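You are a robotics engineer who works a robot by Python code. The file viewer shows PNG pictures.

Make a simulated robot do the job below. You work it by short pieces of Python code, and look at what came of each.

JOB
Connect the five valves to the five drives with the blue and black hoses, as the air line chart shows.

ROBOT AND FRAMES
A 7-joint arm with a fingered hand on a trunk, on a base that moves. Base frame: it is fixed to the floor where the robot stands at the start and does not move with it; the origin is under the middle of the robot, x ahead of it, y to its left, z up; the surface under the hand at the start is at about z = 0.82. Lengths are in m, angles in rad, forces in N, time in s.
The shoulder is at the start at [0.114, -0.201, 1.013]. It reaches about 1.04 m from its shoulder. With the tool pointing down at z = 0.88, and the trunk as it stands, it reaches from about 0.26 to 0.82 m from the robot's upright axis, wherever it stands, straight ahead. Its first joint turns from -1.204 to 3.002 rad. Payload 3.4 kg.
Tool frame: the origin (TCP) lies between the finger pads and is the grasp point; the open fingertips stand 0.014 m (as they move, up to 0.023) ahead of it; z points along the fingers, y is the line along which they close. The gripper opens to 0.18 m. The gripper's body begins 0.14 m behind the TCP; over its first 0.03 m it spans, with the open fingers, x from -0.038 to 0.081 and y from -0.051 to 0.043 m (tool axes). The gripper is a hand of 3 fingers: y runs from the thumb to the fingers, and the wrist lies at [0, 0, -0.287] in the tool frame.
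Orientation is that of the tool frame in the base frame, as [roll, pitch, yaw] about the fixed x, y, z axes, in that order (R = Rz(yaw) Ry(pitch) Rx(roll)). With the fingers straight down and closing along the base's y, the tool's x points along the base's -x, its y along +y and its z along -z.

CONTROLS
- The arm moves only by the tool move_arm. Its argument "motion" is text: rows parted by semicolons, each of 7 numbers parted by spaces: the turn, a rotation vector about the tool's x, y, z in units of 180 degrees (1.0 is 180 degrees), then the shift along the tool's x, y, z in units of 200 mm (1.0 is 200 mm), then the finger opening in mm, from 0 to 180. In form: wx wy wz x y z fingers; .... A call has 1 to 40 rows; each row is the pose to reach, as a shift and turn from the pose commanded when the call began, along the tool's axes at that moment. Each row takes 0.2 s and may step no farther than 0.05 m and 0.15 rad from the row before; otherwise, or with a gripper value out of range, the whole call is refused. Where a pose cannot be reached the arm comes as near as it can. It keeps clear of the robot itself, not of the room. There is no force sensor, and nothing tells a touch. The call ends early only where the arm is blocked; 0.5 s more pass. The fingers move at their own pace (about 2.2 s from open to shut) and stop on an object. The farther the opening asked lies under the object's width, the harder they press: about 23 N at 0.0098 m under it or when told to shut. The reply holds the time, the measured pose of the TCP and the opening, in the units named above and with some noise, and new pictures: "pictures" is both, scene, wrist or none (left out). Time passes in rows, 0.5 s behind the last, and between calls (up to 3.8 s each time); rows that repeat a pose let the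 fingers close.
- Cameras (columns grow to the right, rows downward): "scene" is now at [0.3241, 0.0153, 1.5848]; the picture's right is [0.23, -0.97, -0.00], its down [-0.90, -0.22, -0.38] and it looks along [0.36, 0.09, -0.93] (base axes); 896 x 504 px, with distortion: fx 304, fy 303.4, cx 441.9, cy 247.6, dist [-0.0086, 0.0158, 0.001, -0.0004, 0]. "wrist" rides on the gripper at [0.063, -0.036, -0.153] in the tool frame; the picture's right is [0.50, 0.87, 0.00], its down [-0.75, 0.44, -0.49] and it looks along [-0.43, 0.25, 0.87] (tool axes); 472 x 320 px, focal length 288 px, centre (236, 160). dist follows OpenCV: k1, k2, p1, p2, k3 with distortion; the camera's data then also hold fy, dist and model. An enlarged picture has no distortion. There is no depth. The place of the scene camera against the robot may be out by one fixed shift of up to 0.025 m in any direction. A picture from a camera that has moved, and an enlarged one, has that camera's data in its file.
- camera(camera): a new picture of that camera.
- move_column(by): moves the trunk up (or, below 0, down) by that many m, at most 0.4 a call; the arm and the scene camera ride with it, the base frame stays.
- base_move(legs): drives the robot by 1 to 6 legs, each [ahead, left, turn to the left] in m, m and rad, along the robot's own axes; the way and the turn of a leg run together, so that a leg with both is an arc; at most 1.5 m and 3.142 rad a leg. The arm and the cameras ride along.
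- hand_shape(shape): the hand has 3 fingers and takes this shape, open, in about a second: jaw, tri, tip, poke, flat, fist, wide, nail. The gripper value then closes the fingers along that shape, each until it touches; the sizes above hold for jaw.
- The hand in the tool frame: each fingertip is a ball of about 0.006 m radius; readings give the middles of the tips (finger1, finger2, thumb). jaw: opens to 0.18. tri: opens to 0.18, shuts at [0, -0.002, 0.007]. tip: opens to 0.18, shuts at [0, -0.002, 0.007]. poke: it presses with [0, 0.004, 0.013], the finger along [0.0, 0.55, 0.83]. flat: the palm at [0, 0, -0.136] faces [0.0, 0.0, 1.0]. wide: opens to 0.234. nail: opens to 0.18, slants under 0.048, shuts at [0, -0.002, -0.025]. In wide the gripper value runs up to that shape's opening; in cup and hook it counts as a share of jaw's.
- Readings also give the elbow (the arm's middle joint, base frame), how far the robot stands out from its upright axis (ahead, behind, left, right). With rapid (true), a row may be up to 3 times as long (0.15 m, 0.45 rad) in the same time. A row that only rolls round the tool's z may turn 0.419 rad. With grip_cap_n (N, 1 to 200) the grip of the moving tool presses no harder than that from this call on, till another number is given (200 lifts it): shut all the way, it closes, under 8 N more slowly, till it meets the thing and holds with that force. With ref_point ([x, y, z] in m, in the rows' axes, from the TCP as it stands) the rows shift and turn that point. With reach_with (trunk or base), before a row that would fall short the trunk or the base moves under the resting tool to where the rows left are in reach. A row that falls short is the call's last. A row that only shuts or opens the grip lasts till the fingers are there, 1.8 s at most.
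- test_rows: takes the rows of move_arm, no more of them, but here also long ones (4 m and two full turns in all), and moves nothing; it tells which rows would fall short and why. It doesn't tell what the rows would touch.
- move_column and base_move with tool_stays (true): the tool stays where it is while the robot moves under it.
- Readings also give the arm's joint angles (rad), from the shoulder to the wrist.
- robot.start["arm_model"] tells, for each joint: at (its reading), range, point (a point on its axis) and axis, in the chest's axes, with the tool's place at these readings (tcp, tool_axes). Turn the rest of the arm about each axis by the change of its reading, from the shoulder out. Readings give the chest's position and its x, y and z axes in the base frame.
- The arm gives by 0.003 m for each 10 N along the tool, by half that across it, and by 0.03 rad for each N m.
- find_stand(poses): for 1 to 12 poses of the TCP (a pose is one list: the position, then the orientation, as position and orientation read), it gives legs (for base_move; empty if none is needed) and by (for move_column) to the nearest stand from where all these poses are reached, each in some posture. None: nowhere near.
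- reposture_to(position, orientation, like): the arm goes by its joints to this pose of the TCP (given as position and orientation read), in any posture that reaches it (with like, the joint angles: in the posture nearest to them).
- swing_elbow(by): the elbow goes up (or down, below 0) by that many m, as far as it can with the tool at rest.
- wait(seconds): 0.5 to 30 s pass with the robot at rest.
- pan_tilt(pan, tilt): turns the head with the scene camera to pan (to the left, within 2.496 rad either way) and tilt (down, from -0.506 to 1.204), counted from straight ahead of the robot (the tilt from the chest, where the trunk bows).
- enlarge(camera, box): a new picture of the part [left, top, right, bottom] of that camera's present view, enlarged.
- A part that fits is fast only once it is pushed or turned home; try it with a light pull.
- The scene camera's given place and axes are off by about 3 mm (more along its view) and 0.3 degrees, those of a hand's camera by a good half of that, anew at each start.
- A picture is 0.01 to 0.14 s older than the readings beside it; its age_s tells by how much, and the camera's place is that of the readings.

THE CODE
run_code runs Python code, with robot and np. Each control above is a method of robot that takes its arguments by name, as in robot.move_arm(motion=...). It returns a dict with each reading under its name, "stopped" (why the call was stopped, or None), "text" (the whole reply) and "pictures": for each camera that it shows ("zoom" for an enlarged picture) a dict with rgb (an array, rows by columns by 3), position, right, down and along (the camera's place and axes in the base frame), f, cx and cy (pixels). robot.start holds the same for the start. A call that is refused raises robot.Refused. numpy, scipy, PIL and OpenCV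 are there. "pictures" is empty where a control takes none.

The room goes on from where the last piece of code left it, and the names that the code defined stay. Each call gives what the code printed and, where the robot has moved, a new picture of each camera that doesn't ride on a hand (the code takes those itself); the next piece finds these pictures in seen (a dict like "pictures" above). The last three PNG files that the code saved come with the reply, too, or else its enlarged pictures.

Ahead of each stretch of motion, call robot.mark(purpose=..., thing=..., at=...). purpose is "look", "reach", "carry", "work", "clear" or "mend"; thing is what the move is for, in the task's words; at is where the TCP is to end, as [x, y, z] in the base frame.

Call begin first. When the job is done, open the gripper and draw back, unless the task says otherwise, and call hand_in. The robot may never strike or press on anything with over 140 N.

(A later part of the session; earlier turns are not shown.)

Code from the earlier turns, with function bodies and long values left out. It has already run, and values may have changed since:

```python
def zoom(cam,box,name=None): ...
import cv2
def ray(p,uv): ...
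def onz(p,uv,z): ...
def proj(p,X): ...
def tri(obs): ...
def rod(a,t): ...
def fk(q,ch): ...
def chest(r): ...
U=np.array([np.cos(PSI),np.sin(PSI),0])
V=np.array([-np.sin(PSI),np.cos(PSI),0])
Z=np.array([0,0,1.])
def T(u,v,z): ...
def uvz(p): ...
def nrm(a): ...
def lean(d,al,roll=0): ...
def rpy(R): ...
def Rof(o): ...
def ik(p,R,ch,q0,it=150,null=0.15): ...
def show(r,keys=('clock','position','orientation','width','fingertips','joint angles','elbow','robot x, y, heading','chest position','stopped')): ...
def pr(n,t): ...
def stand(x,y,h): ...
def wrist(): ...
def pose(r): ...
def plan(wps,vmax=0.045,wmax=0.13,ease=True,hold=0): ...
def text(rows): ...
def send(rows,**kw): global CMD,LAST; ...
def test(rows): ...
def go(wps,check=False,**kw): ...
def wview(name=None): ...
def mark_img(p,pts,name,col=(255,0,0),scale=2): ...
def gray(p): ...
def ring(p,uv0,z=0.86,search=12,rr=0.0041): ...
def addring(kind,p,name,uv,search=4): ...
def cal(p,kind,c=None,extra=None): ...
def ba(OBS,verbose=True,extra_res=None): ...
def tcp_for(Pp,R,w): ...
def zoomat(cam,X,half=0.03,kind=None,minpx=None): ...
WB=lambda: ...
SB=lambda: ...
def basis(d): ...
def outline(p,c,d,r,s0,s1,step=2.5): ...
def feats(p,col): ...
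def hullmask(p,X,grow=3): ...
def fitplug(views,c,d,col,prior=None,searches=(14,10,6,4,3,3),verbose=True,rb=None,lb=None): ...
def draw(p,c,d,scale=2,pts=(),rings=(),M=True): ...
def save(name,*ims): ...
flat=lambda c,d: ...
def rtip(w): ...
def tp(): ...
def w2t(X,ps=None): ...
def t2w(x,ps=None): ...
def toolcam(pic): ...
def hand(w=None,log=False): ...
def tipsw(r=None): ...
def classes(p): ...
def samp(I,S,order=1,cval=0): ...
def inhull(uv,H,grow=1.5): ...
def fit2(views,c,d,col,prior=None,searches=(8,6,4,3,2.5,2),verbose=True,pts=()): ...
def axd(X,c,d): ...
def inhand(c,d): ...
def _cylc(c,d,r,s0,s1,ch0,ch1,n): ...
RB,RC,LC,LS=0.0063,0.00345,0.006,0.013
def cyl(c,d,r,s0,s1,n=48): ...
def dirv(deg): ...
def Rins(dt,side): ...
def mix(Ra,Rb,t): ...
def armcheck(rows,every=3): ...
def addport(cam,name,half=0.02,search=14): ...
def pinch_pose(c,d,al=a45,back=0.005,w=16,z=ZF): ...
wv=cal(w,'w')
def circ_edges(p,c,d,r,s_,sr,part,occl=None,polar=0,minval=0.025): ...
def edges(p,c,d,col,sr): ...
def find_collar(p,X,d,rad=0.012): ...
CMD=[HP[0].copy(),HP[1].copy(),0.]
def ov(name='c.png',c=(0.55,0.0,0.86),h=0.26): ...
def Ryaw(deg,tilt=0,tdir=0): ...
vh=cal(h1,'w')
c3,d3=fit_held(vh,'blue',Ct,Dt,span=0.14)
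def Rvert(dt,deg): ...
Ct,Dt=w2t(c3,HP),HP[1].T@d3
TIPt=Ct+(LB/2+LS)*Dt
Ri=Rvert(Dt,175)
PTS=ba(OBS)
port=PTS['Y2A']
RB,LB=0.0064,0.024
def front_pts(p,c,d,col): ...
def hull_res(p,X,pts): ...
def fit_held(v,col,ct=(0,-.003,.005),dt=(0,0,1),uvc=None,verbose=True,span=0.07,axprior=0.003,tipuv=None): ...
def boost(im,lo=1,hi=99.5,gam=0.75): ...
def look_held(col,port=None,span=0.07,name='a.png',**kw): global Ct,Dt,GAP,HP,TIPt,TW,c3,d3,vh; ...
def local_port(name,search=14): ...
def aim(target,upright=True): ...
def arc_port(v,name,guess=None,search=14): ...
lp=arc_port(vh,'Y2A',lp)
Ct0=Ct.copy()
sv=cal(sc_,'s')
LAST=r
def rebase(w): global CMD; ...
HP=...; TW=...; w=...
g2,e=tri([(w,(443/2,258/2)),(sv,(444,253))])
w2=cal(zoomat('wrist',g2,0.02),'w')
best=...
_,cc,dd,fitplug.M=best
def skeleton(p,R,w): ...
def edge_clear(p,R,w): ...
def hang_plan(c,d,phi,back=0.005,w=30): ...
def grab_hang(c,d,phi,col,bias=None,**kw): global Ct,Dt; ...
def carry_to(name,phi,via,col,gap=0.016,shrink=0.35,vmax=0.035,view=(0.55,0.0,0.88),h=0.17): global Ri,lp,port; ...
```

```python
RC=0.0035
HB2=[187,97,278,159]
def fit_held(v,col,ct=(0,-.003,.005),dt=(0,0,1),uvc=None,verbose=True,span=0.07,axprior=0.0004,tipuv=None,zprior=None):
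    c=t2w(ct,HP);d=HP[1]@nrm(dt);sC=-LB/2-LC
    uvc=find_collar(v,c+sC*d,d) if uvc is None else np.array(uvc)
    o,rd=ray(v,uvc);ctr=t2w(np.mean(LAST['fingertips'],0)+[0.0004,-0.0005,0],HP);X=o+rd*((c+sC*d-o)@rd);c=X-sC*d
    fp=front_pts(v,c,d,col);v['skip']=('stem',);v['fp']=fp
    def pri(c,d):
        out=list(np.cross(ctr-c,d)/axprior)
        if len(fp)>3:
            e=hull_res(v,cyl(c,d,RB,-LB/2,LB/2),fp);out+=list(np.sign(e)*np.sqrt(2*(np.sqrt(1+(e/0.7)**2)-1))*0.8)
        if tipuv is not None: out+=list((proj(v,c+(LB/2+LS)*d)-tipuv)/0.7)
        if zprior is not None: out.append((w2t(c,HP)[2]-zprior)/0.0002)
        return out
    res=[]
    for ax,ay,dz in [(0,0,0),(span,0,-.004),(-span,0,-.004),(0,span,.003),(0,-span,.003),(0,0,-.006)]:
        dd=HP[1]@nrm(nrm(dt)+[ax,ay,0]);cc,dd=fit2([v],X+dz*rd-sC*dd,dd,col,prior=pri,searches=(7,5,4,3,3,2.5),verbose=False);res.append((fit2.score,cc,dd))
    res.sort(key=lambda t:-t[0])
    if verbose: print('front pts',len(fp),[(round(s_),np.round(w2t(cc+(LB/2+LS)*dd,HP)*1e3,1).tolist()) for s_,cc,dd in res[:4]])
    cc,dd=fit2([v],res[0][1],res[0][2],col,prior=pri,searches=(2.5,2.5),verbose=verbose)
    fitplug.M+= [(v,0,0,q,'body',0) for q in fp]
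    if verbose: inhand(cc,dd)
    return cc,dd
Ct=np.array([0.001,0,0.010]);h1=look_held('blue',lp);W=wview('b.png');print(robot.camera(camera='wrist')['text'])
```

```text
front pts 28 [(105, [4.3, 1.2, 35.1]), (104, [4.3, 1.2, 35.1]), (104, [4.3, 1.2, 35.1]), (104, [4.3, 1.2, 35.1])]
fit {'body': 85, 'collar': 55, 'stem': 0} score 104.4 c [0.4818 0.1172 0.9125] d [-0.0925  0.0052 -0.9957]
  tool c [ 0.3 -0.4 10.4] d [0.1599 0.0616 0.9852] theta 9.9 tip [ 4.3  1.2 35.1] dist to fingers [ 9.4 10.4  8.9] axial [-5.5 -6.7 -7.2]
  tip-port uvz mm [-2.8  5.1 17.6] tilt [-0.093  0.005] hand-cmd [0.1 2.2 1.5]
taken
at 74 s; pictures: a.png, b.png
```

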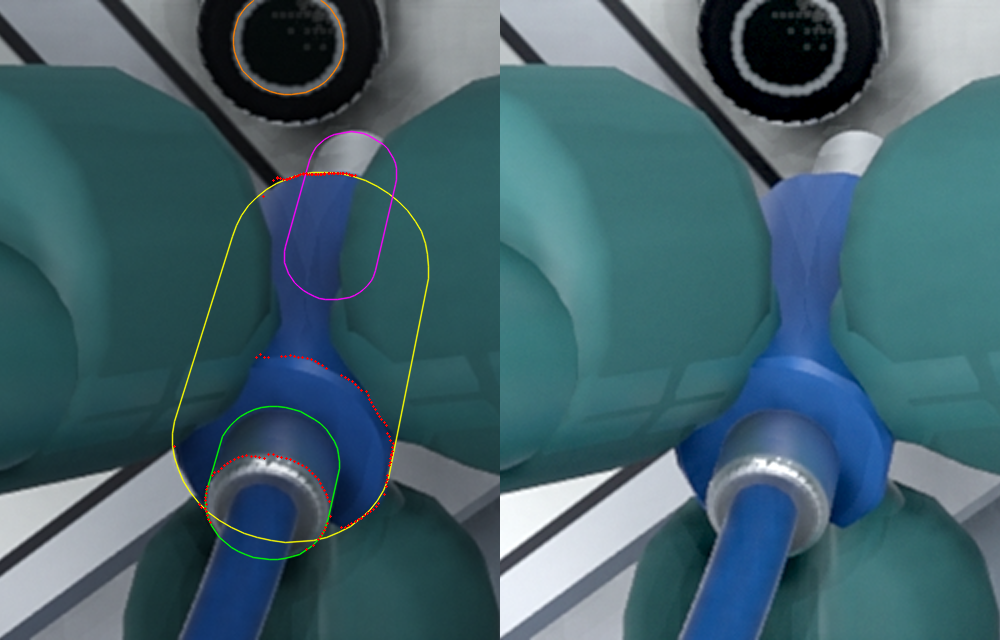

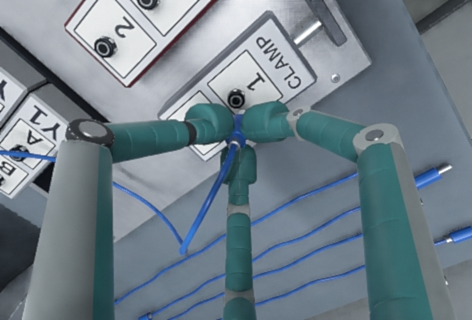

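```python
def near(name,col,gap=0.003):
    global lp,GAP
    p,R=aim(lp+gap*Z);r=go([(p,R,0)],vmax=0.01);look_held(col,lp,span=0.05);lp=arc_port(vh,name,lp,search=16)
    GAP=HP[0]+HP[1]@TIPt-lp;print('  gap uvz mm',np.round(uvz(GAP)*1e3,2))
    vb=dict(vh);vb['rgb']=boost(vh['rgb']);save('a.png',draw(vh,c3,d3,rings=[lp])[:,220:720],draw(vb,None,None)[:,220:720])
near('C1','blue')
```

```text
t 75.0 uvz [0.4819 0.1099 0.9092] err mm [ 1.4 -0.5  2.5] rot [ 0.004 -0.005 -0.   ] w 0.0193 q [0.829, 0.497, -1.407, 2.033, 0.724, -1.642, -0.483] tips [[0.0055, 0.0042, 0.0036], [-0.0096, 0.0042, 0.0046], [-0.0005, -0.0097, 0.0039]]
front pts 29 [(97, [3.6, 1.8, 35.9]), (95, [3.7, 1.7, 35.8]), (95, [3.7, 1.7, 35.8]), (94, [3.6, 1.7, 35.9])]
fit {'body': 89, 'collar': 46, 'stem': 0} score 93.4 c [0.4838 0.1108 0.8967] d [-0.0015  0.0201 -0.9998]
  tool c [-0.2 -0.3 11.2] d [0.1538 0.0814 0.9848] theta 10.0 tip [ 3.7  1.8 35.8] dist to fingers [8.4 9.7 8.8] axial [-6.2 -7.6 -8. ]
  tip-port uvz mm [ 1.4 -0.9  1.8] tilt [-0.002  0.02 ] hand-cmd [1.1 0.5 1. ]
  arc C1 [-0.62  0.2   0.  ] q 28
  gap uvz mm [ 2.05 -1.11  1.78]
at 75 s; pictures: scene, a.png
```

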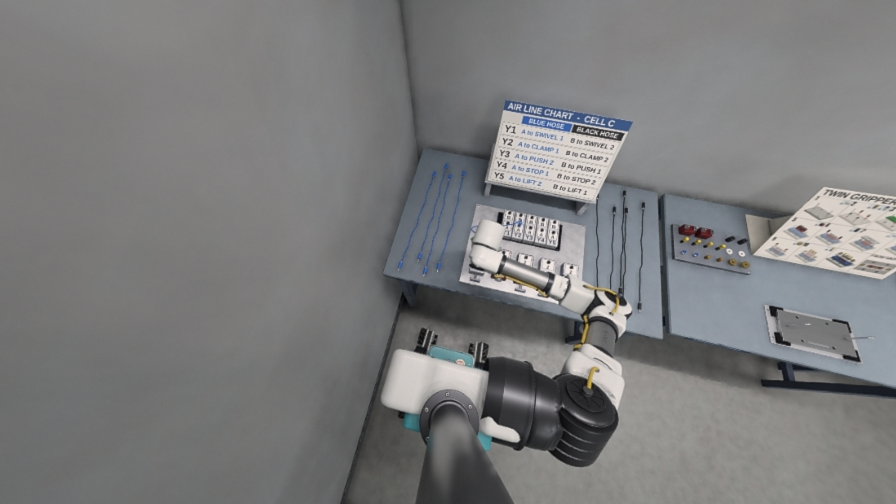

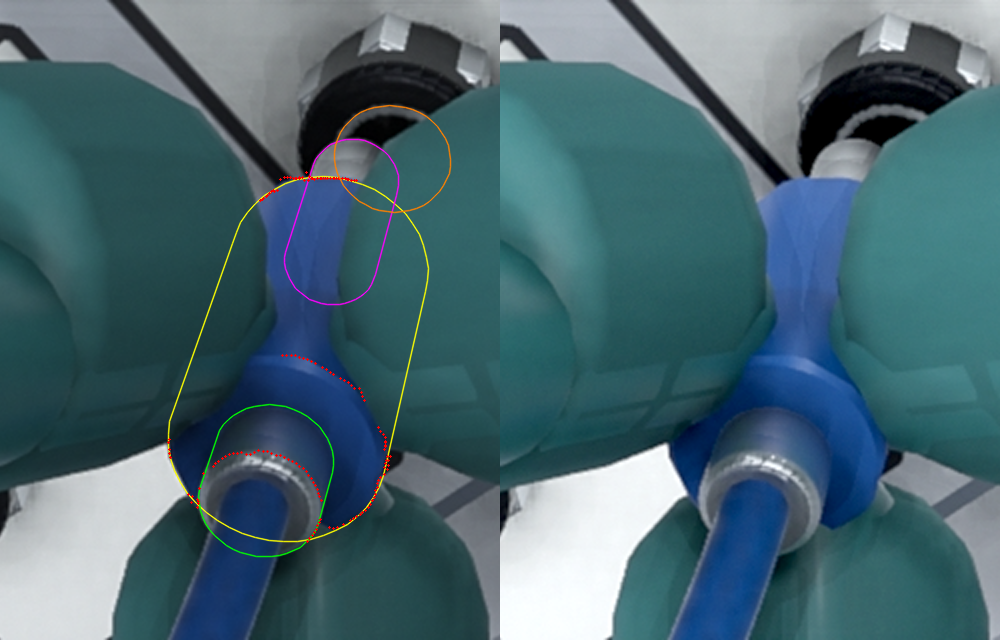

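```python
def nudge(name,col,gap=0.002):
    global lp,GAP
    d=-GAP+gap*Z;r=send([(CMD[0]+d,CMD[1],0)]);look_held(col,lp,span=0.05);lp=arc_port(vh,name,lp,search=16)
    GAP=HP[0]+HP[1]@TIPt-lp;print('  gap uvz mm',np.round(uvz(GAP)*1e3,2))
    vb=dict(vh);vb['rgb']=boost(vh['rgb']);save('a.png',draw(vh,c3,d3,rings=[lp])[:,220:720],draw(vb,None,None)[:,220:720])
nudge('C1','blue')
```

```text
t 75.7 uvz [0.4795 0.1126 0.908 ] err mm [0.8 1.1 1. ] rot [ 0.006 -0.004  0.   ] w 0.0193 q [0.827, 0.496, -1.408, 2.035, 0.723, -1.646, -0.48] tips [[0.0055, 0.0042, 0.0036], [-0.0082, 0.0052, 0.0053], [-0.0005, -0.0097, 0.0039]]
front pts 29 [(96, [3.8, 1.1, 35.3]), (95, [3.8, 1.1, 35.3]), (95, [3.8, 1.1, 35.3]), (95, [3.8, 1.1, 35.3])]
fit {'body': 81, 'collar': 52, 'stem': 0} score 98.6 c [0.4824 0.1115 0.899 ] d [ 0.0086  0.0075 -0.9999]
  tool c [ 0.1 -0.6 10.5] d [0.1493 0.0662 0.9866] theta 9.4 tip [ 3.8  1.1 35.2] dist to fingers [8.2 9.7 8.7] axial [-5.7 -6.  -7.2]
  tip-port uvz mm [ 0.9 -0.8  4.1] tilt [0.009 0.008] hand-cmd [1.9 0.5 2.4]
  arc C1 [ 0.99 -0.13  0.  ] q 43
  gap uvz mm [-0.1  -0.63  4.06]
at 76 s; pictures: scene, a.png
```

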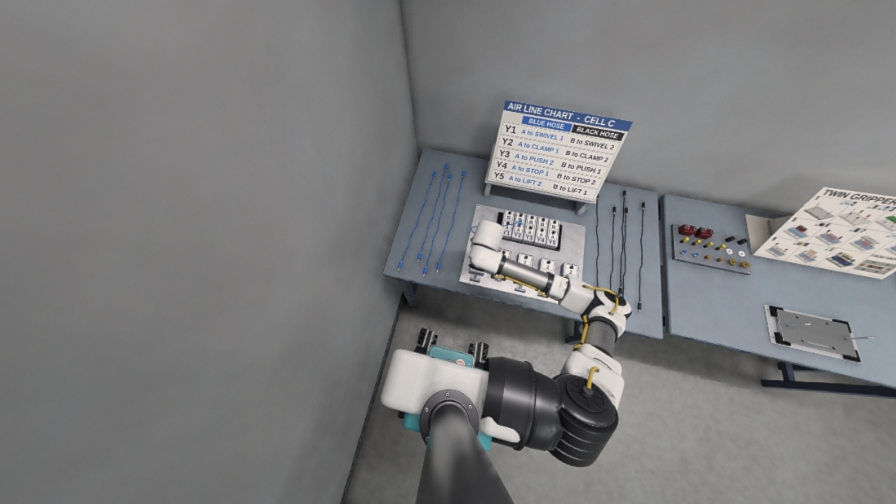

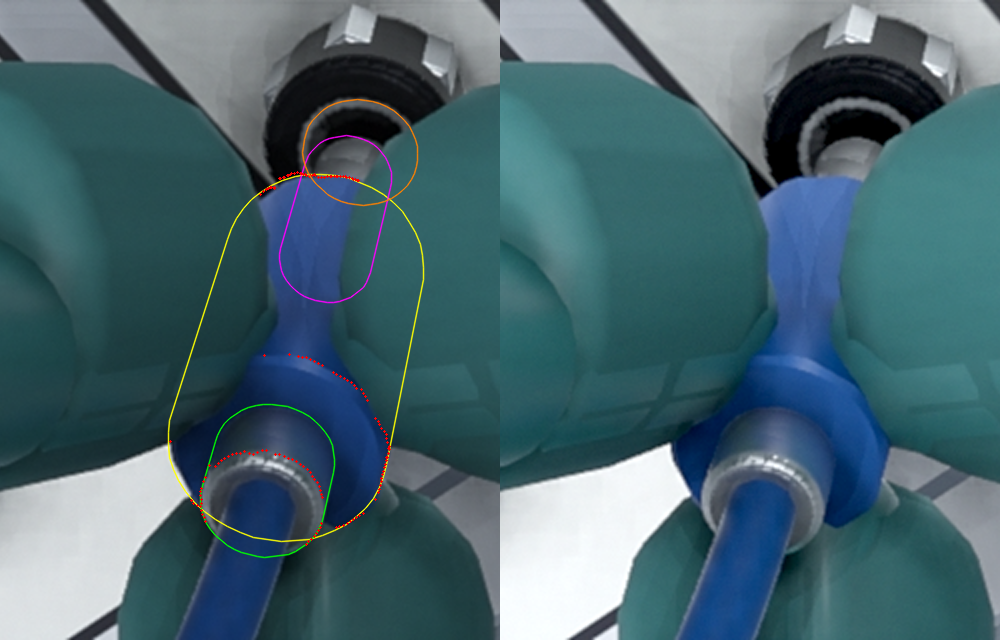

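```python
def zerr():
    H=hand(log=True);return 0.5*((H[0]-CMD[0])[2]+(np.array(LAST['position'])-CMD[0])[2])
def cap_view(name='b.png'):
    z=zoom('wrist',[200,97,279,150]);save(name,cv2.resize(boost(z['rgb'],gam=0.6),None,fx=2,fy=2,interpolation=cv2.INTER_CUBIC))
def push(name,col,gap=None,over=0.0115):
    global Ct0,PUSH0
    gap=GAP[2] if gap is None else gap;lat=-GAP*[1,1,0]*0.7;R=CMD[1];p0=CMD[0]+lat-gap*Z;Ct0=Ct.copy();e0=zerr();PUSH0=p0.copy()
    robot.mark(purpose='work',thing='%s hose into %s'%(col,LONG(name)),at=[float(x) for x in p0-0.013*Z])
    send([(p0+h*Z,R,0) for h in (0.0,-0.004,-0.008)]);e=zerr()-min(max(e0,0.0005),0.002);print('  blocked by mm',round(e*1e3,1))
    if e>0.0038: look_held(col,lp);print('NOT ENTERED');return False
    send([(p0-h*Z,R,0) for h in (0.014,0.020,0.013+over)]);e=zerr()-min(max(e0,0.0005),0.002)
    look_held(col,lp);print('  push mm',round(e*1e3,1),'hand travel past entry',round((0.013+over-e)*1e3,1),'shift in hand',np.round((Ct-Ct0)*1e3,1));cap_view();push.e=e;return True
DN=dict(C='CLAMP',W='SWIVEL',S='STOP',L='LIFT',P='PUSH')
LONG=lambda n: n[:2]+' '+n[2] if n[0]=='Y' else DN[n[0]]+' '+n[1]
push('C1','blue',gap=0.003)
```

```text
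t 76.8 uvz [0.4786 0.1128 0.8998] err mm [-0.1  0.8  3.8] rot [ 0.004 -0.006 -0.002] w 0.0197 q [0.817, 0.49, -1.417, 2.019, 0.707, -1.628, -0.482] tips [[0.0055, 0.0042, 0.0036], [-0.0082, 0.0052, 0.0053], [-0.0005, -0.0097, 0.0039]]
  blocked by mm 2.0
t 77.8 uvz [0.4792 0.1122 0.8909] err mm [ 0.5  0.3 11.4] rot [ 0.007 -0.01  -0.002] w 0.0204 q [0.808, 0.487, -1.426, 1.995, 0.689, -1.607, -0.489] tips [[0.0063, 0.0031, 0.0036], [-0.0086, 0.0045, 0.0043], [-0.0005, -0.0097, 0.0039]]
front pts 27 [(115, [5.2, 0.2, 34.0]), (115, [5.2, 0.2, 34.0]), (115, [5.2, 0.2, 34.0]), (114, [5.2, 0.2, 34.0])]
fit {'body': 111, 'collar': 47, 'stem': 0} score 110.3 c [0.4827 0.1117 0.8829] d [-0.0185 -0.0275 -0.9995]
  tool c [ 0.3 -0.8  9.5] d [0.1959 0.0419 0.9797] theta 11.6 tip [ 5.2  0.2 34. ] dist to fingers [8.2 9.5 8.6] axial [-4.4 -6.6 -6. ]
  tip-port uvz mm [ -0.5  -1.2 -12. ] tilt [-0.019 -0.027] hand-cmd [ 2.4  0.5 12.7]
  push mm 10.4 hand travel past entry 14.1 shift in hand [ 0.2 -0.2 -1. ]
at 78 s; pictures: scene, a.png, b.png
```

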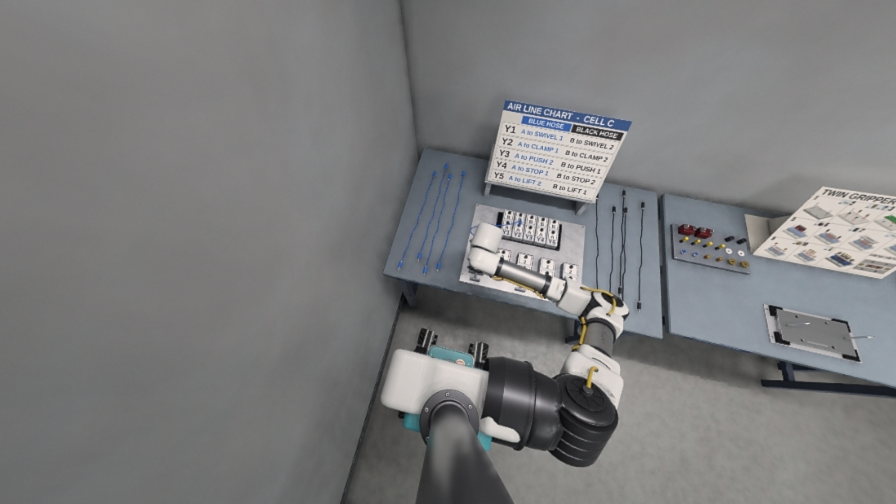

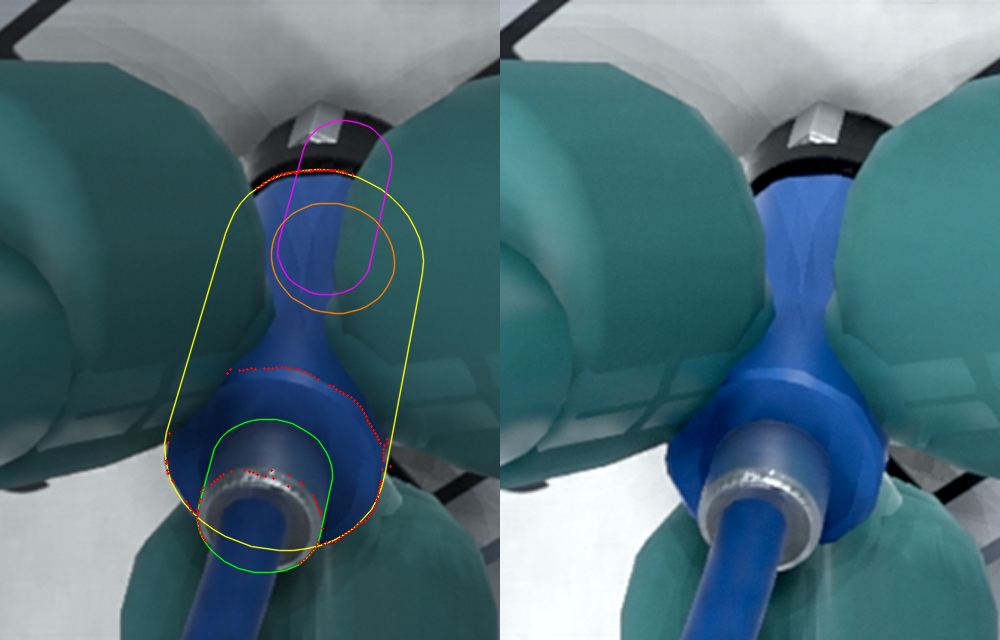

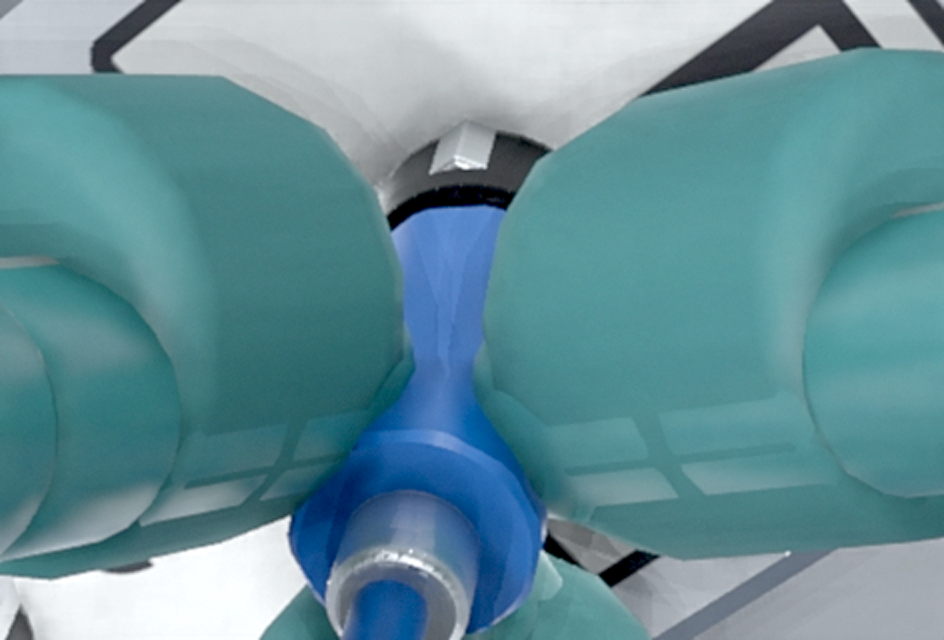

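```python
def release(name,col,up=0.075,w=32):
    p0=CMD[0].copy();R=CMD[1];e=push.e+0.001
    robot.mark(purpose='clear',thing=col+' hose',at=[float(x) for x in p0+up*Z])
    send([(p0+0.6*e*Z,R,0),(p0+(e+0.0035)*Z,R,0),(p0+(e+0.001)*Z,R,w),(p0+(e+0.018)*Z,R,w),(p0+0.7*up*Z,R,w),(p0+up*Z,R,w)])
    global HP;HP=hand(log=True);z=zoomat('wrist',PTS[name]+0.012*Z,0.02);save('a.png',cv2.resize(boost(z['rgb'],gam=0.7),None,fx=2,fy=2,interpolation=cv2.INTER_CUBIC)[:,200:744],cv2.resize(wrist()['rgb'],None,fx=2,fy=2,interpolation=cv2.INTER_CUBIC))
release('C1','blue')
o=ov('b.png',(0.5,0.25,0.84),0.17)
```

```text
t 79.6 uvz [0.4795 0.1143 0.9584] err mm [0.6 2.4 3.9] rot [ 0.006 -0.004 -0.003] w 0.0327 q [0.876, 0.496, -1.353, 2.117, 0.801, -1.744, -0.452] tips [[0.0188, 0.0116, 0.0075], [-0.019, 0.011, 0.0074], [-0.0003, -0.0221, 0.0068]]
at 80 s; pictures: scene, a.png, b.png
```

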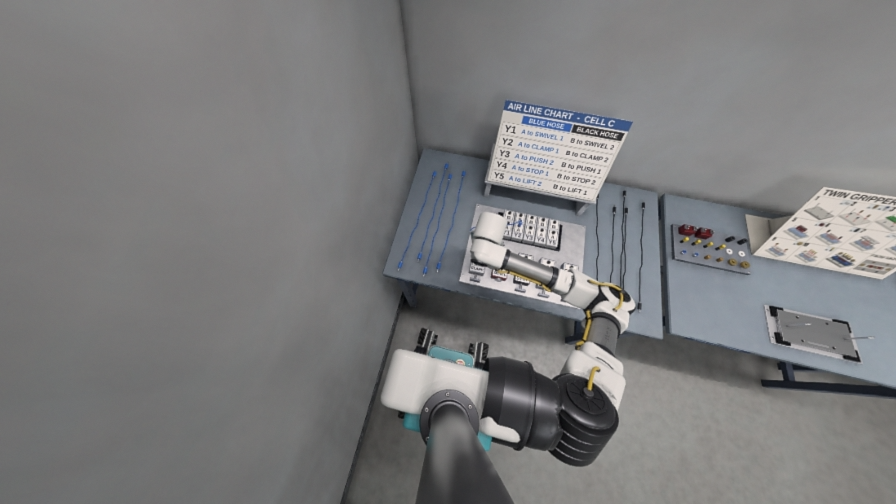

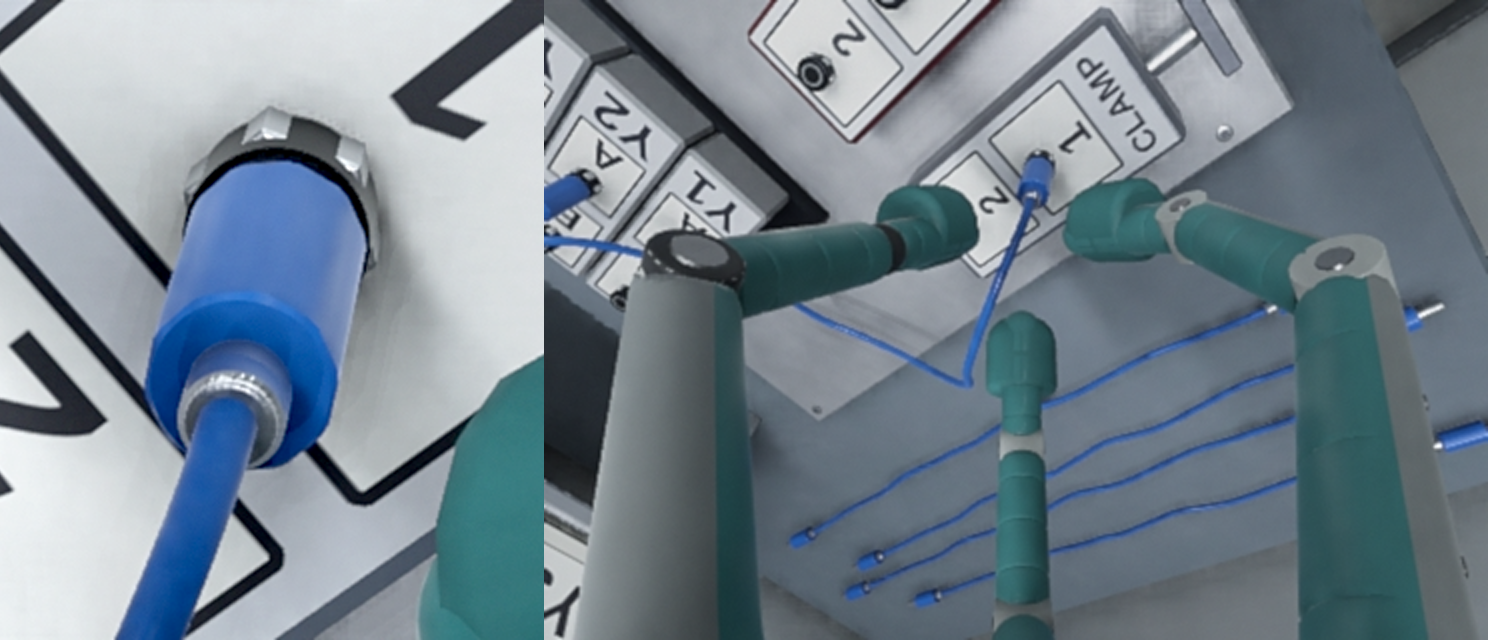

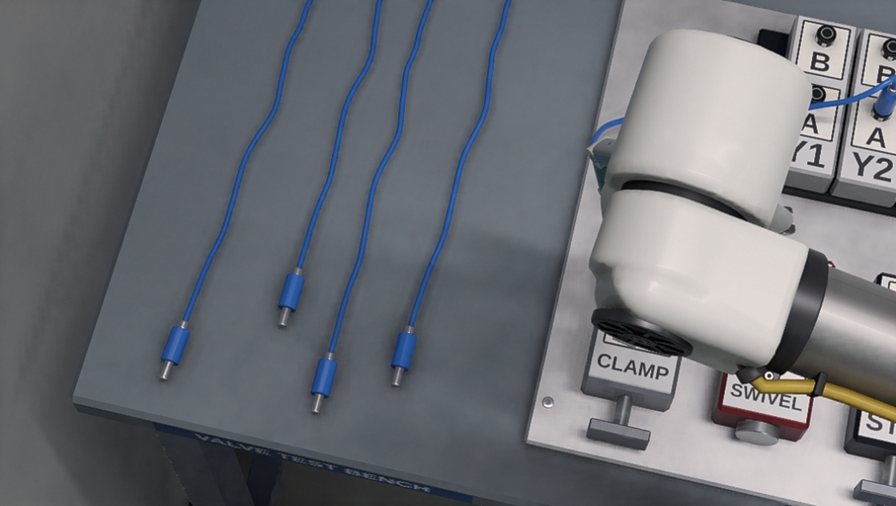

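```python
ZP=0.8264
def table_plug(guess,col,d0=None):
    z=cal(zoomat('scene',guess,0.02,minpx=22),'s');d0=-U if d0 is None else d0
    c,d=fitplug([z],guess,d0,col,lambda c,d:[d[2]/0.0003,(c[2]-ZP)/0.0001],searches=(12,8,6,4,3),rb=RB+0.0001);save('c.png',draw(z,c,d,scale=1)[100:400,300:600]);return c,nrm(d*[1,1,0])
def ang(d): return np.degrees(np.arctan2(d@V,d@U))
def slide_out(c,d,col,via=(),vout=None,uout=0.293):
    phi=(ang(-d)+90);R=Ryaw(phi);off=R@np.array([0,-0.0035,0.007]);P=np.array([c[0],c[1],0.8250]);p=P-off-T(0.0005,0.001,0)
    robot.mark(purpose='reach',thing=col+' hose',at=[float(x) for x in p])
    rows=plan(list(via)+[(p+0.035*Z,R,33),(p+0.001*Z,R,33)],vmax=0.04)+[(p,R,26),(p,R,14),(p,R,14)]
    t=test(rows)
    if 'every row' not in t: armcheck(rows);return
    send(rows);tp()
    vout=c@V if vout is None else vout;R2=Ryaw(90);p2=T(uout,vout,0.8285)-R2@np.array([0,-0.0035,0.007])
    robot.mark(purpose='carry',thing=col+' hose to the bench edge',at=[float(x) for x in p2])
    rows=plan([(p*0.85+p2*0.15+0.002*Z,R,14),(p2,R2,14)],vmax=0.028)
    p3=T(0.300,vout,0.834);rows+=[(p2-0.004*Z,R2,40),(p2*.5+p3*.5,Ryaw(105),40),(p3,Ryaw(120),40)]
    t=test(rows)
    if 'every row' not in t: armcheck(rows);return
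    return send(rows)
def find_hang(guess,col,half=0.055):
    global HP,TW,wv,sv
    HP=hand(log=True);TW=tipsw();wv=cal(zoomat('wrist',guess,half),'w');sv=cal(zoomat('scene',guess,0.03,minpx=25),'s')
    save('a.png',draw(wv,guess,T(-.35,0,-.93),pts=TW,M=False),draw(sv,guess,T(-.35,0,-.93),scale=1,M=False))
c1,d1=table_plug(onz(o,(404,350),ZP),'blue')
r=slide_out(c1,d1,'blue',via=[(T(0.45,0.2,0.95),Ryaw(100),33)])
if r: find_hang(T(0.308,c1@V,0.758),'blue')
```

```text
fit n [88] rms 0.53 c [0.4285 0.2637 0.8264] d [-1.     -0.0088  0.    ]
11 rows: every row is in reach
fingertips at the last pose, as now bent (base frame): [[0.374, 0.326, 0.827], [0.412, 0.33, 0.827], [0.397, 0.295, 0.827]]
t 82.9 uvz [0.4298 0.268  0.8371] err mm [1.6 2.  5.1] rot [ 0.002 -0.002  0.002] w 0.0156 q [0.808, 0.11, -1.51, 1.646, 0.806, -1.588, -0.079] tips [[0.0036, 0.0047, 0.0048], [-0.0055, 0.0044, 0.0049], [0.0008, -0.0127, 0.0065]]
   tips uvz [[425.7, 272.5, 833.1], [434.8, 272.3, 833.0], [428.7, 255.1, 831.3]]
10 rows: every row is in reach
fingertips at the last pose, as now bent (base frame): [[0.261, 0.301, 0.83], [0.268, 0.306, 0.83], [0.275, 0.289, 0.829]]
Traceback (most recent call last):
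  File "code63", line 26, in <module>
    r=slide_out(c1,d1,'blue',via=[(T(0.45,0.2,0.95),Ryaw(100),33)])
  File "code63", line 20, in slide_out
    return send(rows)
  File "code12", line 42, in send
    r=robot.move_arm(motion=text(part),**kw);LAST=r
Refused: row 9 steps farther than a row can; nothing moved
at 83 s; pictures: scene, c.png
```

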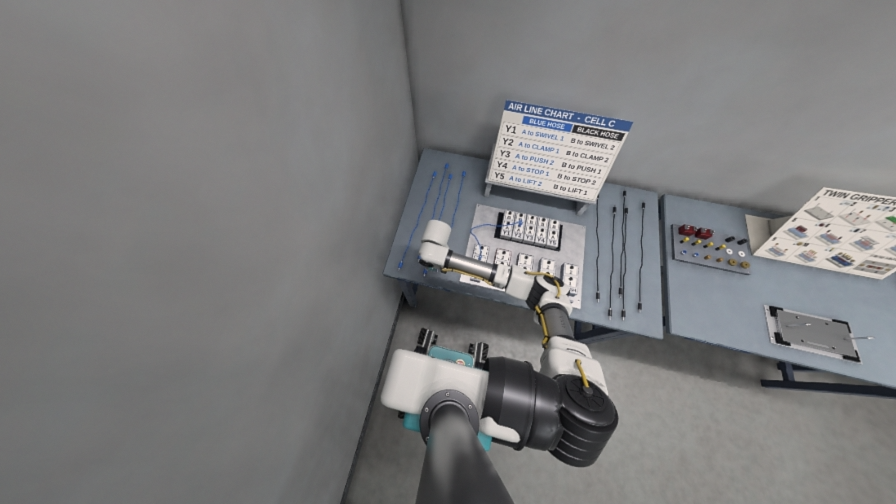

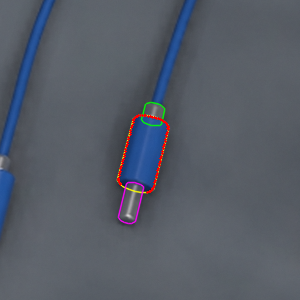

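```python
HP=hand(log=True);TW=tipsw();print(uvz(HP[0]),uvz(CMD[0]))
w=cal(zoomat('wrist',c1,0.028),'w');save('a.png',draw(w,c1,d1,pts=TW,M=False),draw(w,None,None))
o=ov('b.png',(0.58,0.08,0.87),0.12)
```

```text
[0.4294 0.2678 0.8379] [0.4279 0.2662 0.832 ]
at 83 s; pictures: a.png, b.png
```

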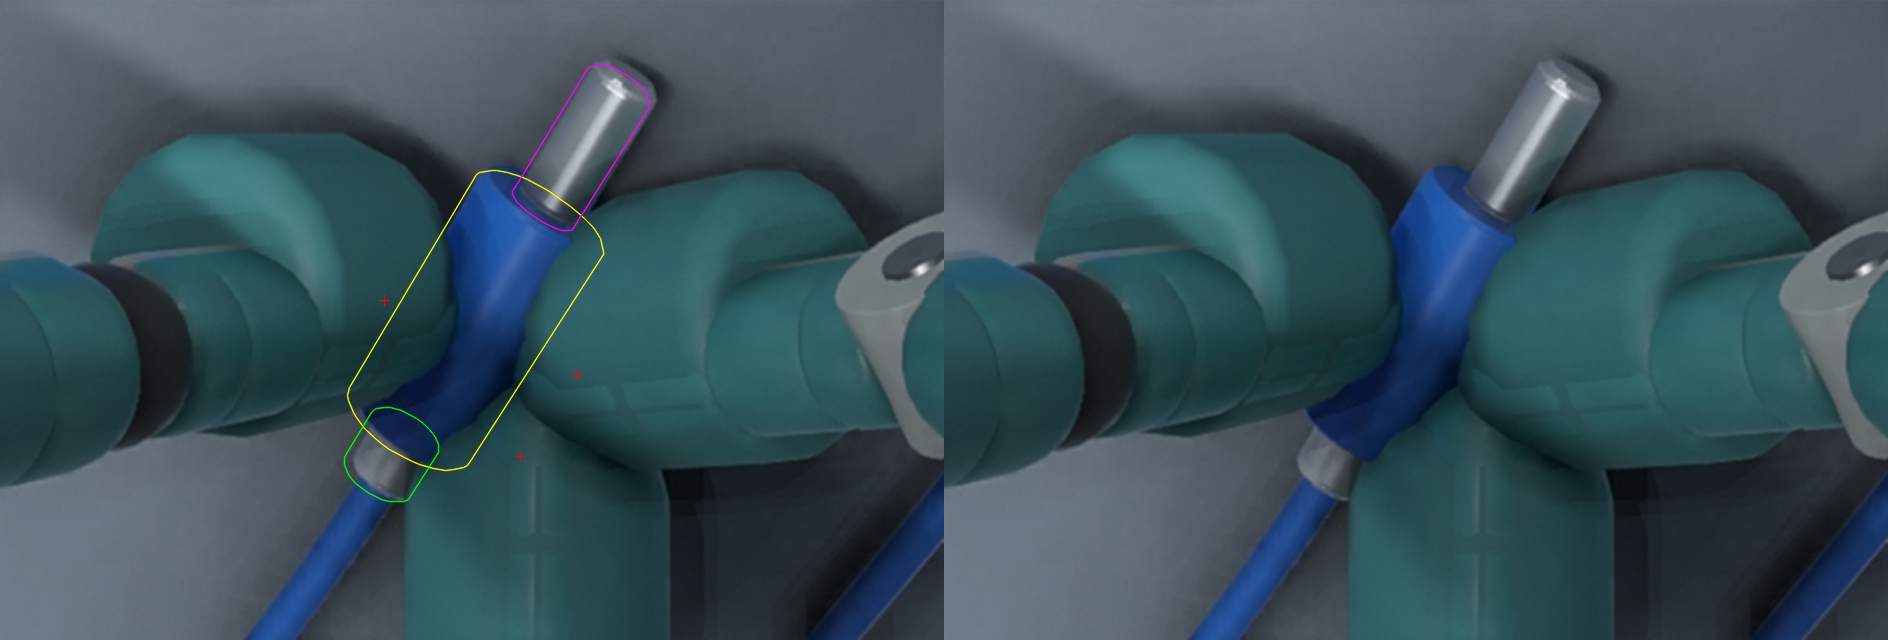

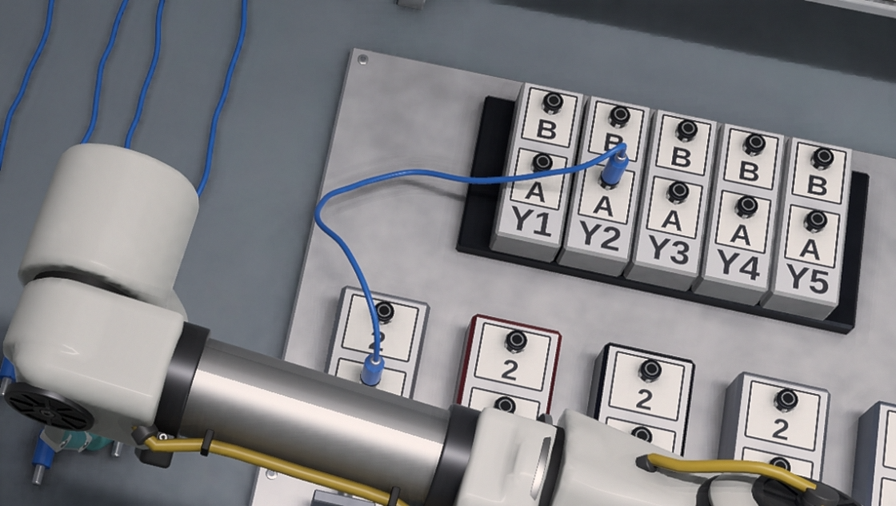

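```python
robot.mark(purpose='mend',thing='blue hose',at=[float(x) for x in CMD[0]-0.004*Z])
p,R=CMD[0].copy(),CMD[1];p2=p-0.0045*Z
send([(p,R,24),(p2,R,24),(p2,R,16),(p2,R,16)]);tp()
HP=hand(log=True);TW=tipsw();print(uvz(HP[0]),uvz(CMD[0]))
w=cal(zoomat('wrist',c1,0.028),'w');save('a.png',draw(w,c1,d1,pts=TW,M=False))
```

```text
t 84.8 uvz [0.4302 0.2661 0.8329] err mm [2.2 0.2 5.4] rot [-0.001 -0.005  0.001] w 0.0185 q [0.813, 0.106, -1.525, 1.634, 0.81, -1.576, -0.075] tips [[0.0058, 0.0053, 0.0045], [-0.007, 0.0067, 0.005], [-0.0003, -0.0142, 0.0061]]
   tips uvz [[424.7, 270.4, 828.2], [437.5, 271.9, 827.7], [431.0, 250.9, 826.6]]
[0.4306 0.2651 0.8327] [0.4279 0.2662 0.8275]
at 85 s; pictures: scene, a.png
```

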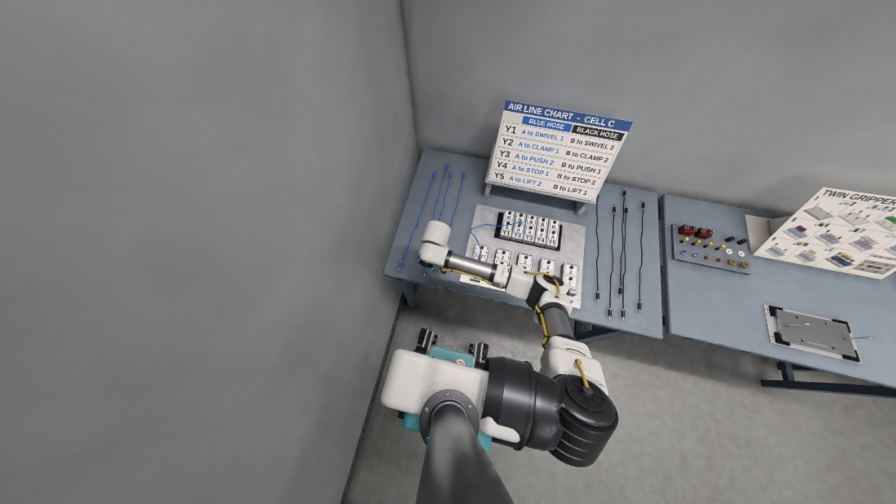

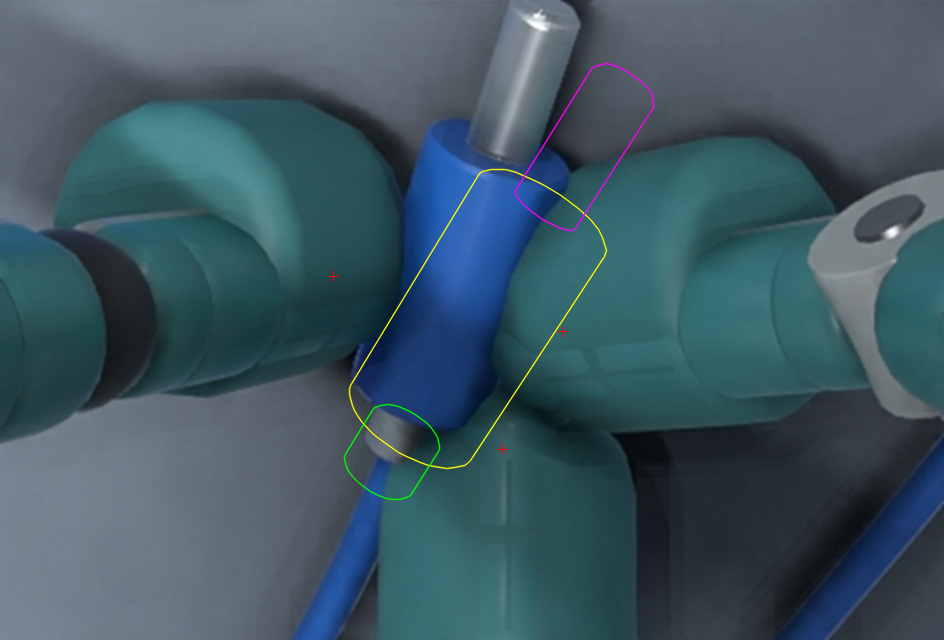

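```python
def slide_part(col,vout,uout=0.293,w=16):
    p,R=CMD[0].copy(),CMD[1];R2=Ryaw(90);p2=T(uout,vout,0.8285)-R2@np.array([0,-0.0035,0.007])
    robot.mark(purpose='carry',thing=col+' hose to the bench edge',at=[float(x) for x in p2])
    pa=p*0.93+p2*0.07;pa[2]=p2[2]
    rows=[(p+0.006*Z,R,w)]+plan([(pa,R,w),(p2,R2,w)],vmax=0.028)[0:]
    p3=T(0.300,vout,0.834);rows+=[(p2-0.004*Z,R2,40),(p2-0.004*Z,Ryaw(105),40),(p2-0.004*Z,Ryaw(120),40)]
    t=test(rows)
    if 'every row' not in t: armcheck(rows);return
    return send(rows)
r=slide_part('blue',0.265)
if r: find_hang(T(0.308,0.265,0.758),'blue')
```

```text
11 rows: every row is in reach
fingertips at the last pose, as now bent (base frame): [[0.253, 0.304, 0.829], [0.261, 0.313, 0.828], [0.268, 0.292, 0.827]]
t 87.6 uvz [0.2952 0.27   0.8323] err mm [2.  1.8 0.8] rot [ 0.002 -0.006 -0.001] w 0.0408 q [0.792, 0.148, -1.751, 1.941, 0.742, -1.611, -0.244] tips [[0.0212, 0.0128, 0.0074], [-0.0215, 0.0126, 0.0067], [-0.0003, -0.026, 0.0067]]
at 88 s; pictures: scene, a.png
```

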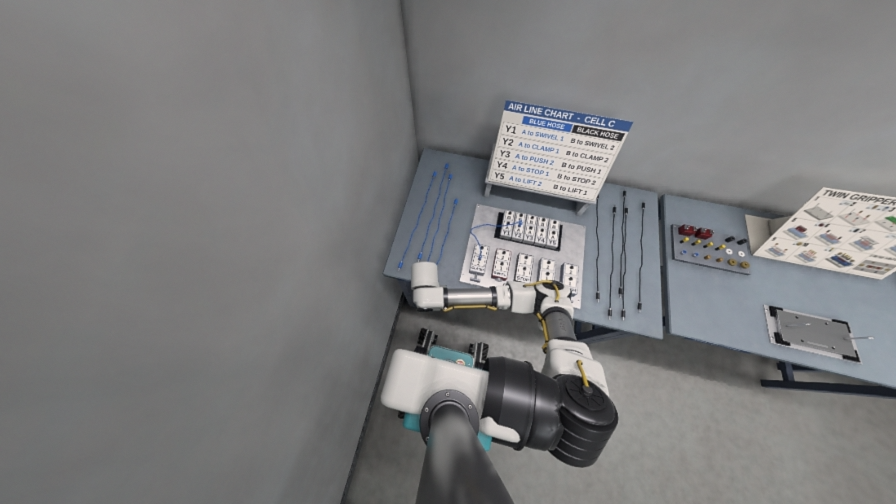

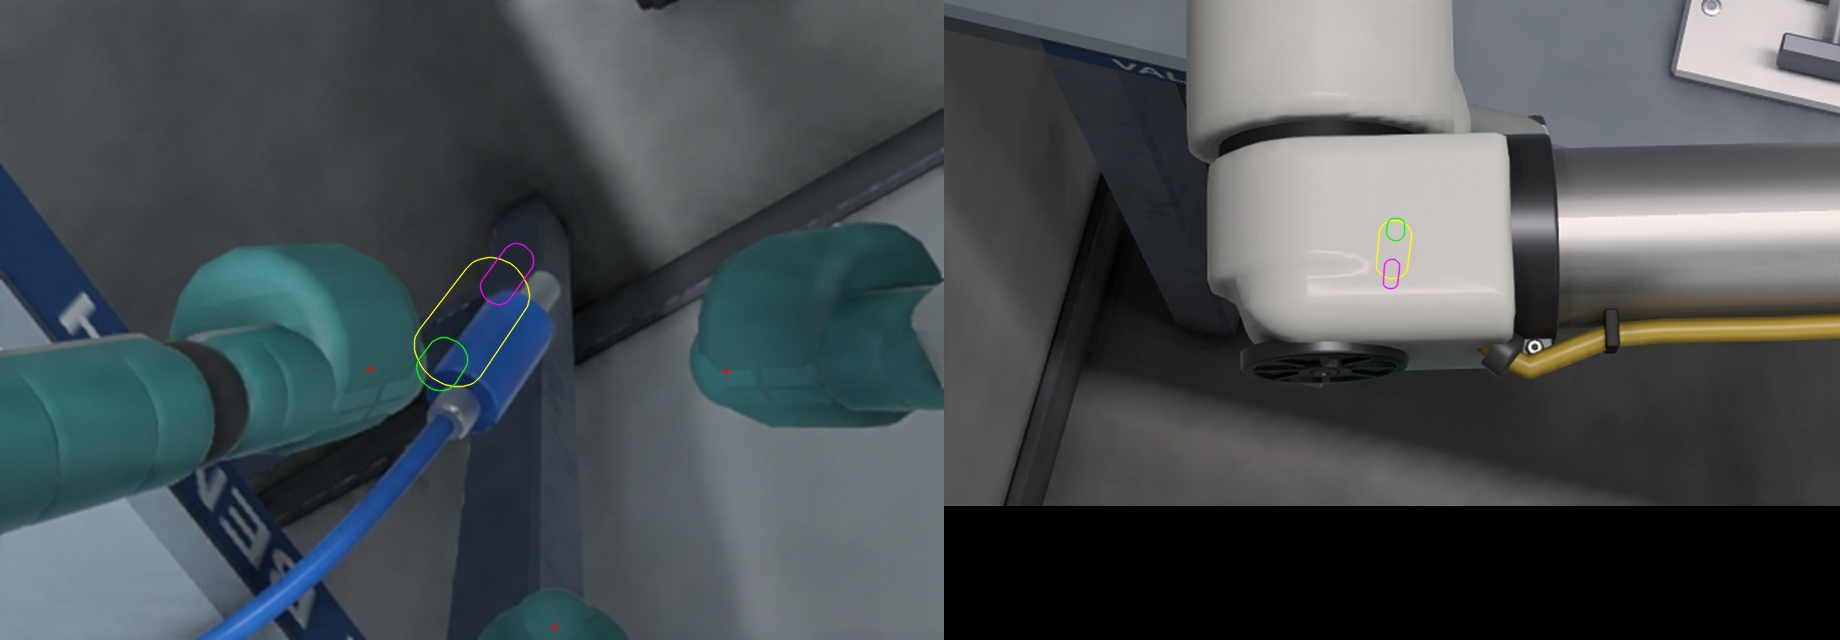

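```python
def fit_hang(uvc,uvb,col,zs=(0.74,0.755,0.77,0.785),droops=(50,62,75),sc_pts=()):
    """uvc: collar top, uvb: middle of the body, in the doubled picture wv"""
    uvc=np.array(uvc)/2;uvb=np.array(uvb)/2;g=onz(wv,uvb,0.765);w2=cal(zoomat('wrist',g,0.02),'w');res=[]
    uc=proj(w2,onz(wv,uvc,0.78));ub=proj(w2,g)
    for z in zs:
        for dr in droops:
            c=onz(w2,ub,z);d=T(-np.cos(np.radians(dr)),0,-np.sin(np.radians(dr)))
            c,d=fit2([w2],c,d,col,searches=(0,),pts=[(w2,0,ub,2),(w2,-LB/2-LC,uc,2)],verbose=False)
            c,d=fit2([w2],c,d,col,searches=(9,7,5,4,3,2.5,2),verbose=False,pts=list(sc_pts));res.append((fit2.score,c,d,fitplug.M))
    res.sort(key=lambda t:-t[0])
    for s_,c,d,_ in res[:4]: print(round(s_),uvz(c),uvz(d))
    _,c,d,fitplug.M=res[0];vb=dict(w2);vb['rgb']=boost(w2['rgb']);im=draw(w2,c,d);save('a.png',im[:,150:800],draw(vb,None,None)[:,150:800]);return c,d
cc,dd=fit_hang((448,421),(490,360),'blue')
```

```text
187 [0.3079 0.2698 0.7675] [-0.4561 -0.0458 -0.8887]
187 [0.3079 0.2698 0.7676] [-0.4551 -0.0452 -0.8893]
186 [0.308  0.2699 0.7673] [-0.4569 -0.0475 -0.8882]
184 [0.3079 0.2698 0.7676] [-0.4545 -0.0449 -0.8896]
at 88 s; pictures: a.png
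```

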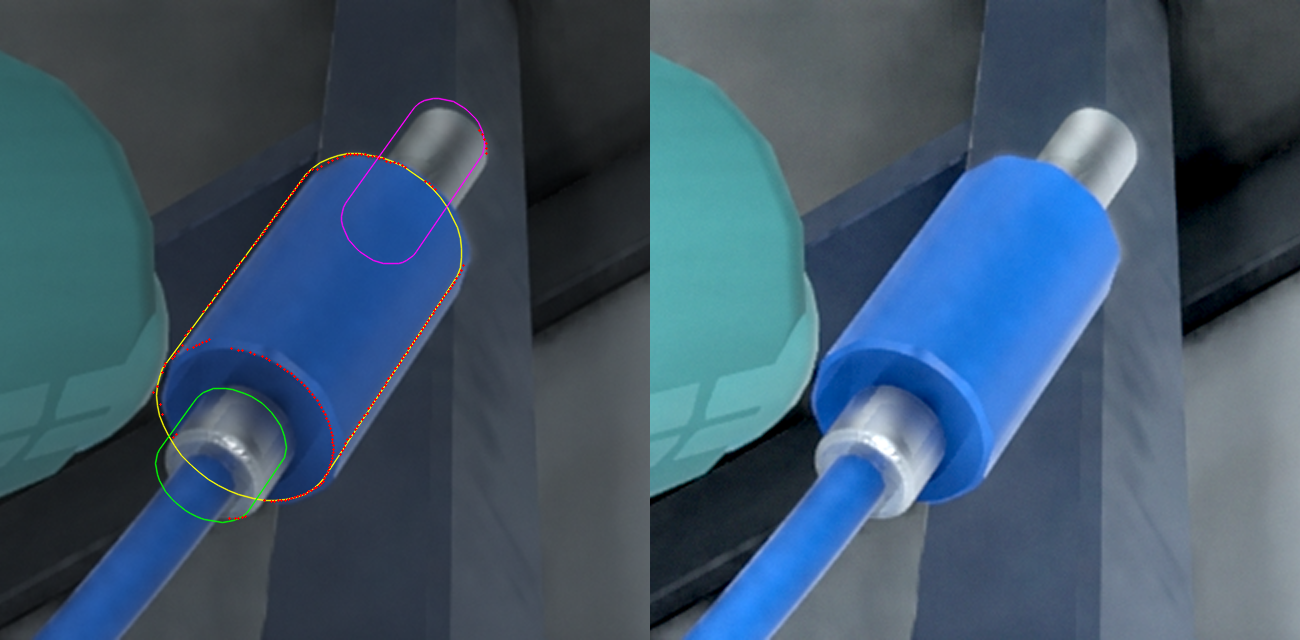

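```python
robot.mark(purpose='reach',thing='blue hose',at=[float(x) for x in cc])
r=grab_hang(cc,nrm(dd+T(0.03,0,0)),120,'blue',back=0.003)
```

```text
droop 64 tilt -5.0 theta 31
clear [21, 11, 6, 4]
7 rows: every row is in reach
fingertips at the last pose, as now bent (base frame): [[0.25, 0.304, 0.767], [0.286, 0.331, 0.771], [0.291, 0.286, 0.772]]
t 91.0 uvz [0.3092 0.2722 0.7786] err mm [1.  2.1 2.3] rot [ 0.002 -0.    -0.006] w 0.013 q [0.747, 0.129, -1.833, 1.803, 0.599, -1.501, -0.253] tips [[0.0073, 0.0025, 0.0062], [-0.0079, 0.0053, 0.0064], [0.0, -0.0086, 0.005]]
front pts 15 [(111, [5.9, 0.0, 33.4]), (110, [6.0, 0.3, 33.6]), (110, [6.0, 0.3, 33.5]), (108, [5.8, -0.0, 33.4])]
fit {'body': 123, 'collar': 49, 'stem': 0} score 108.9 c [0.3106 0.2707 0.7708] d [-0.1047 -0.0861 -0.9908]
  tool c [ 0.6 -0.5  9. ] d [0.2112 0.0178 0.9773] theta 12.2 tip [ 5.8 -0.  33.4] dist to fingers [7.8 9.7 8.1] axial [-1.2 -4.2 -4.1]
at 91 s; pictures: scene, a.png
```

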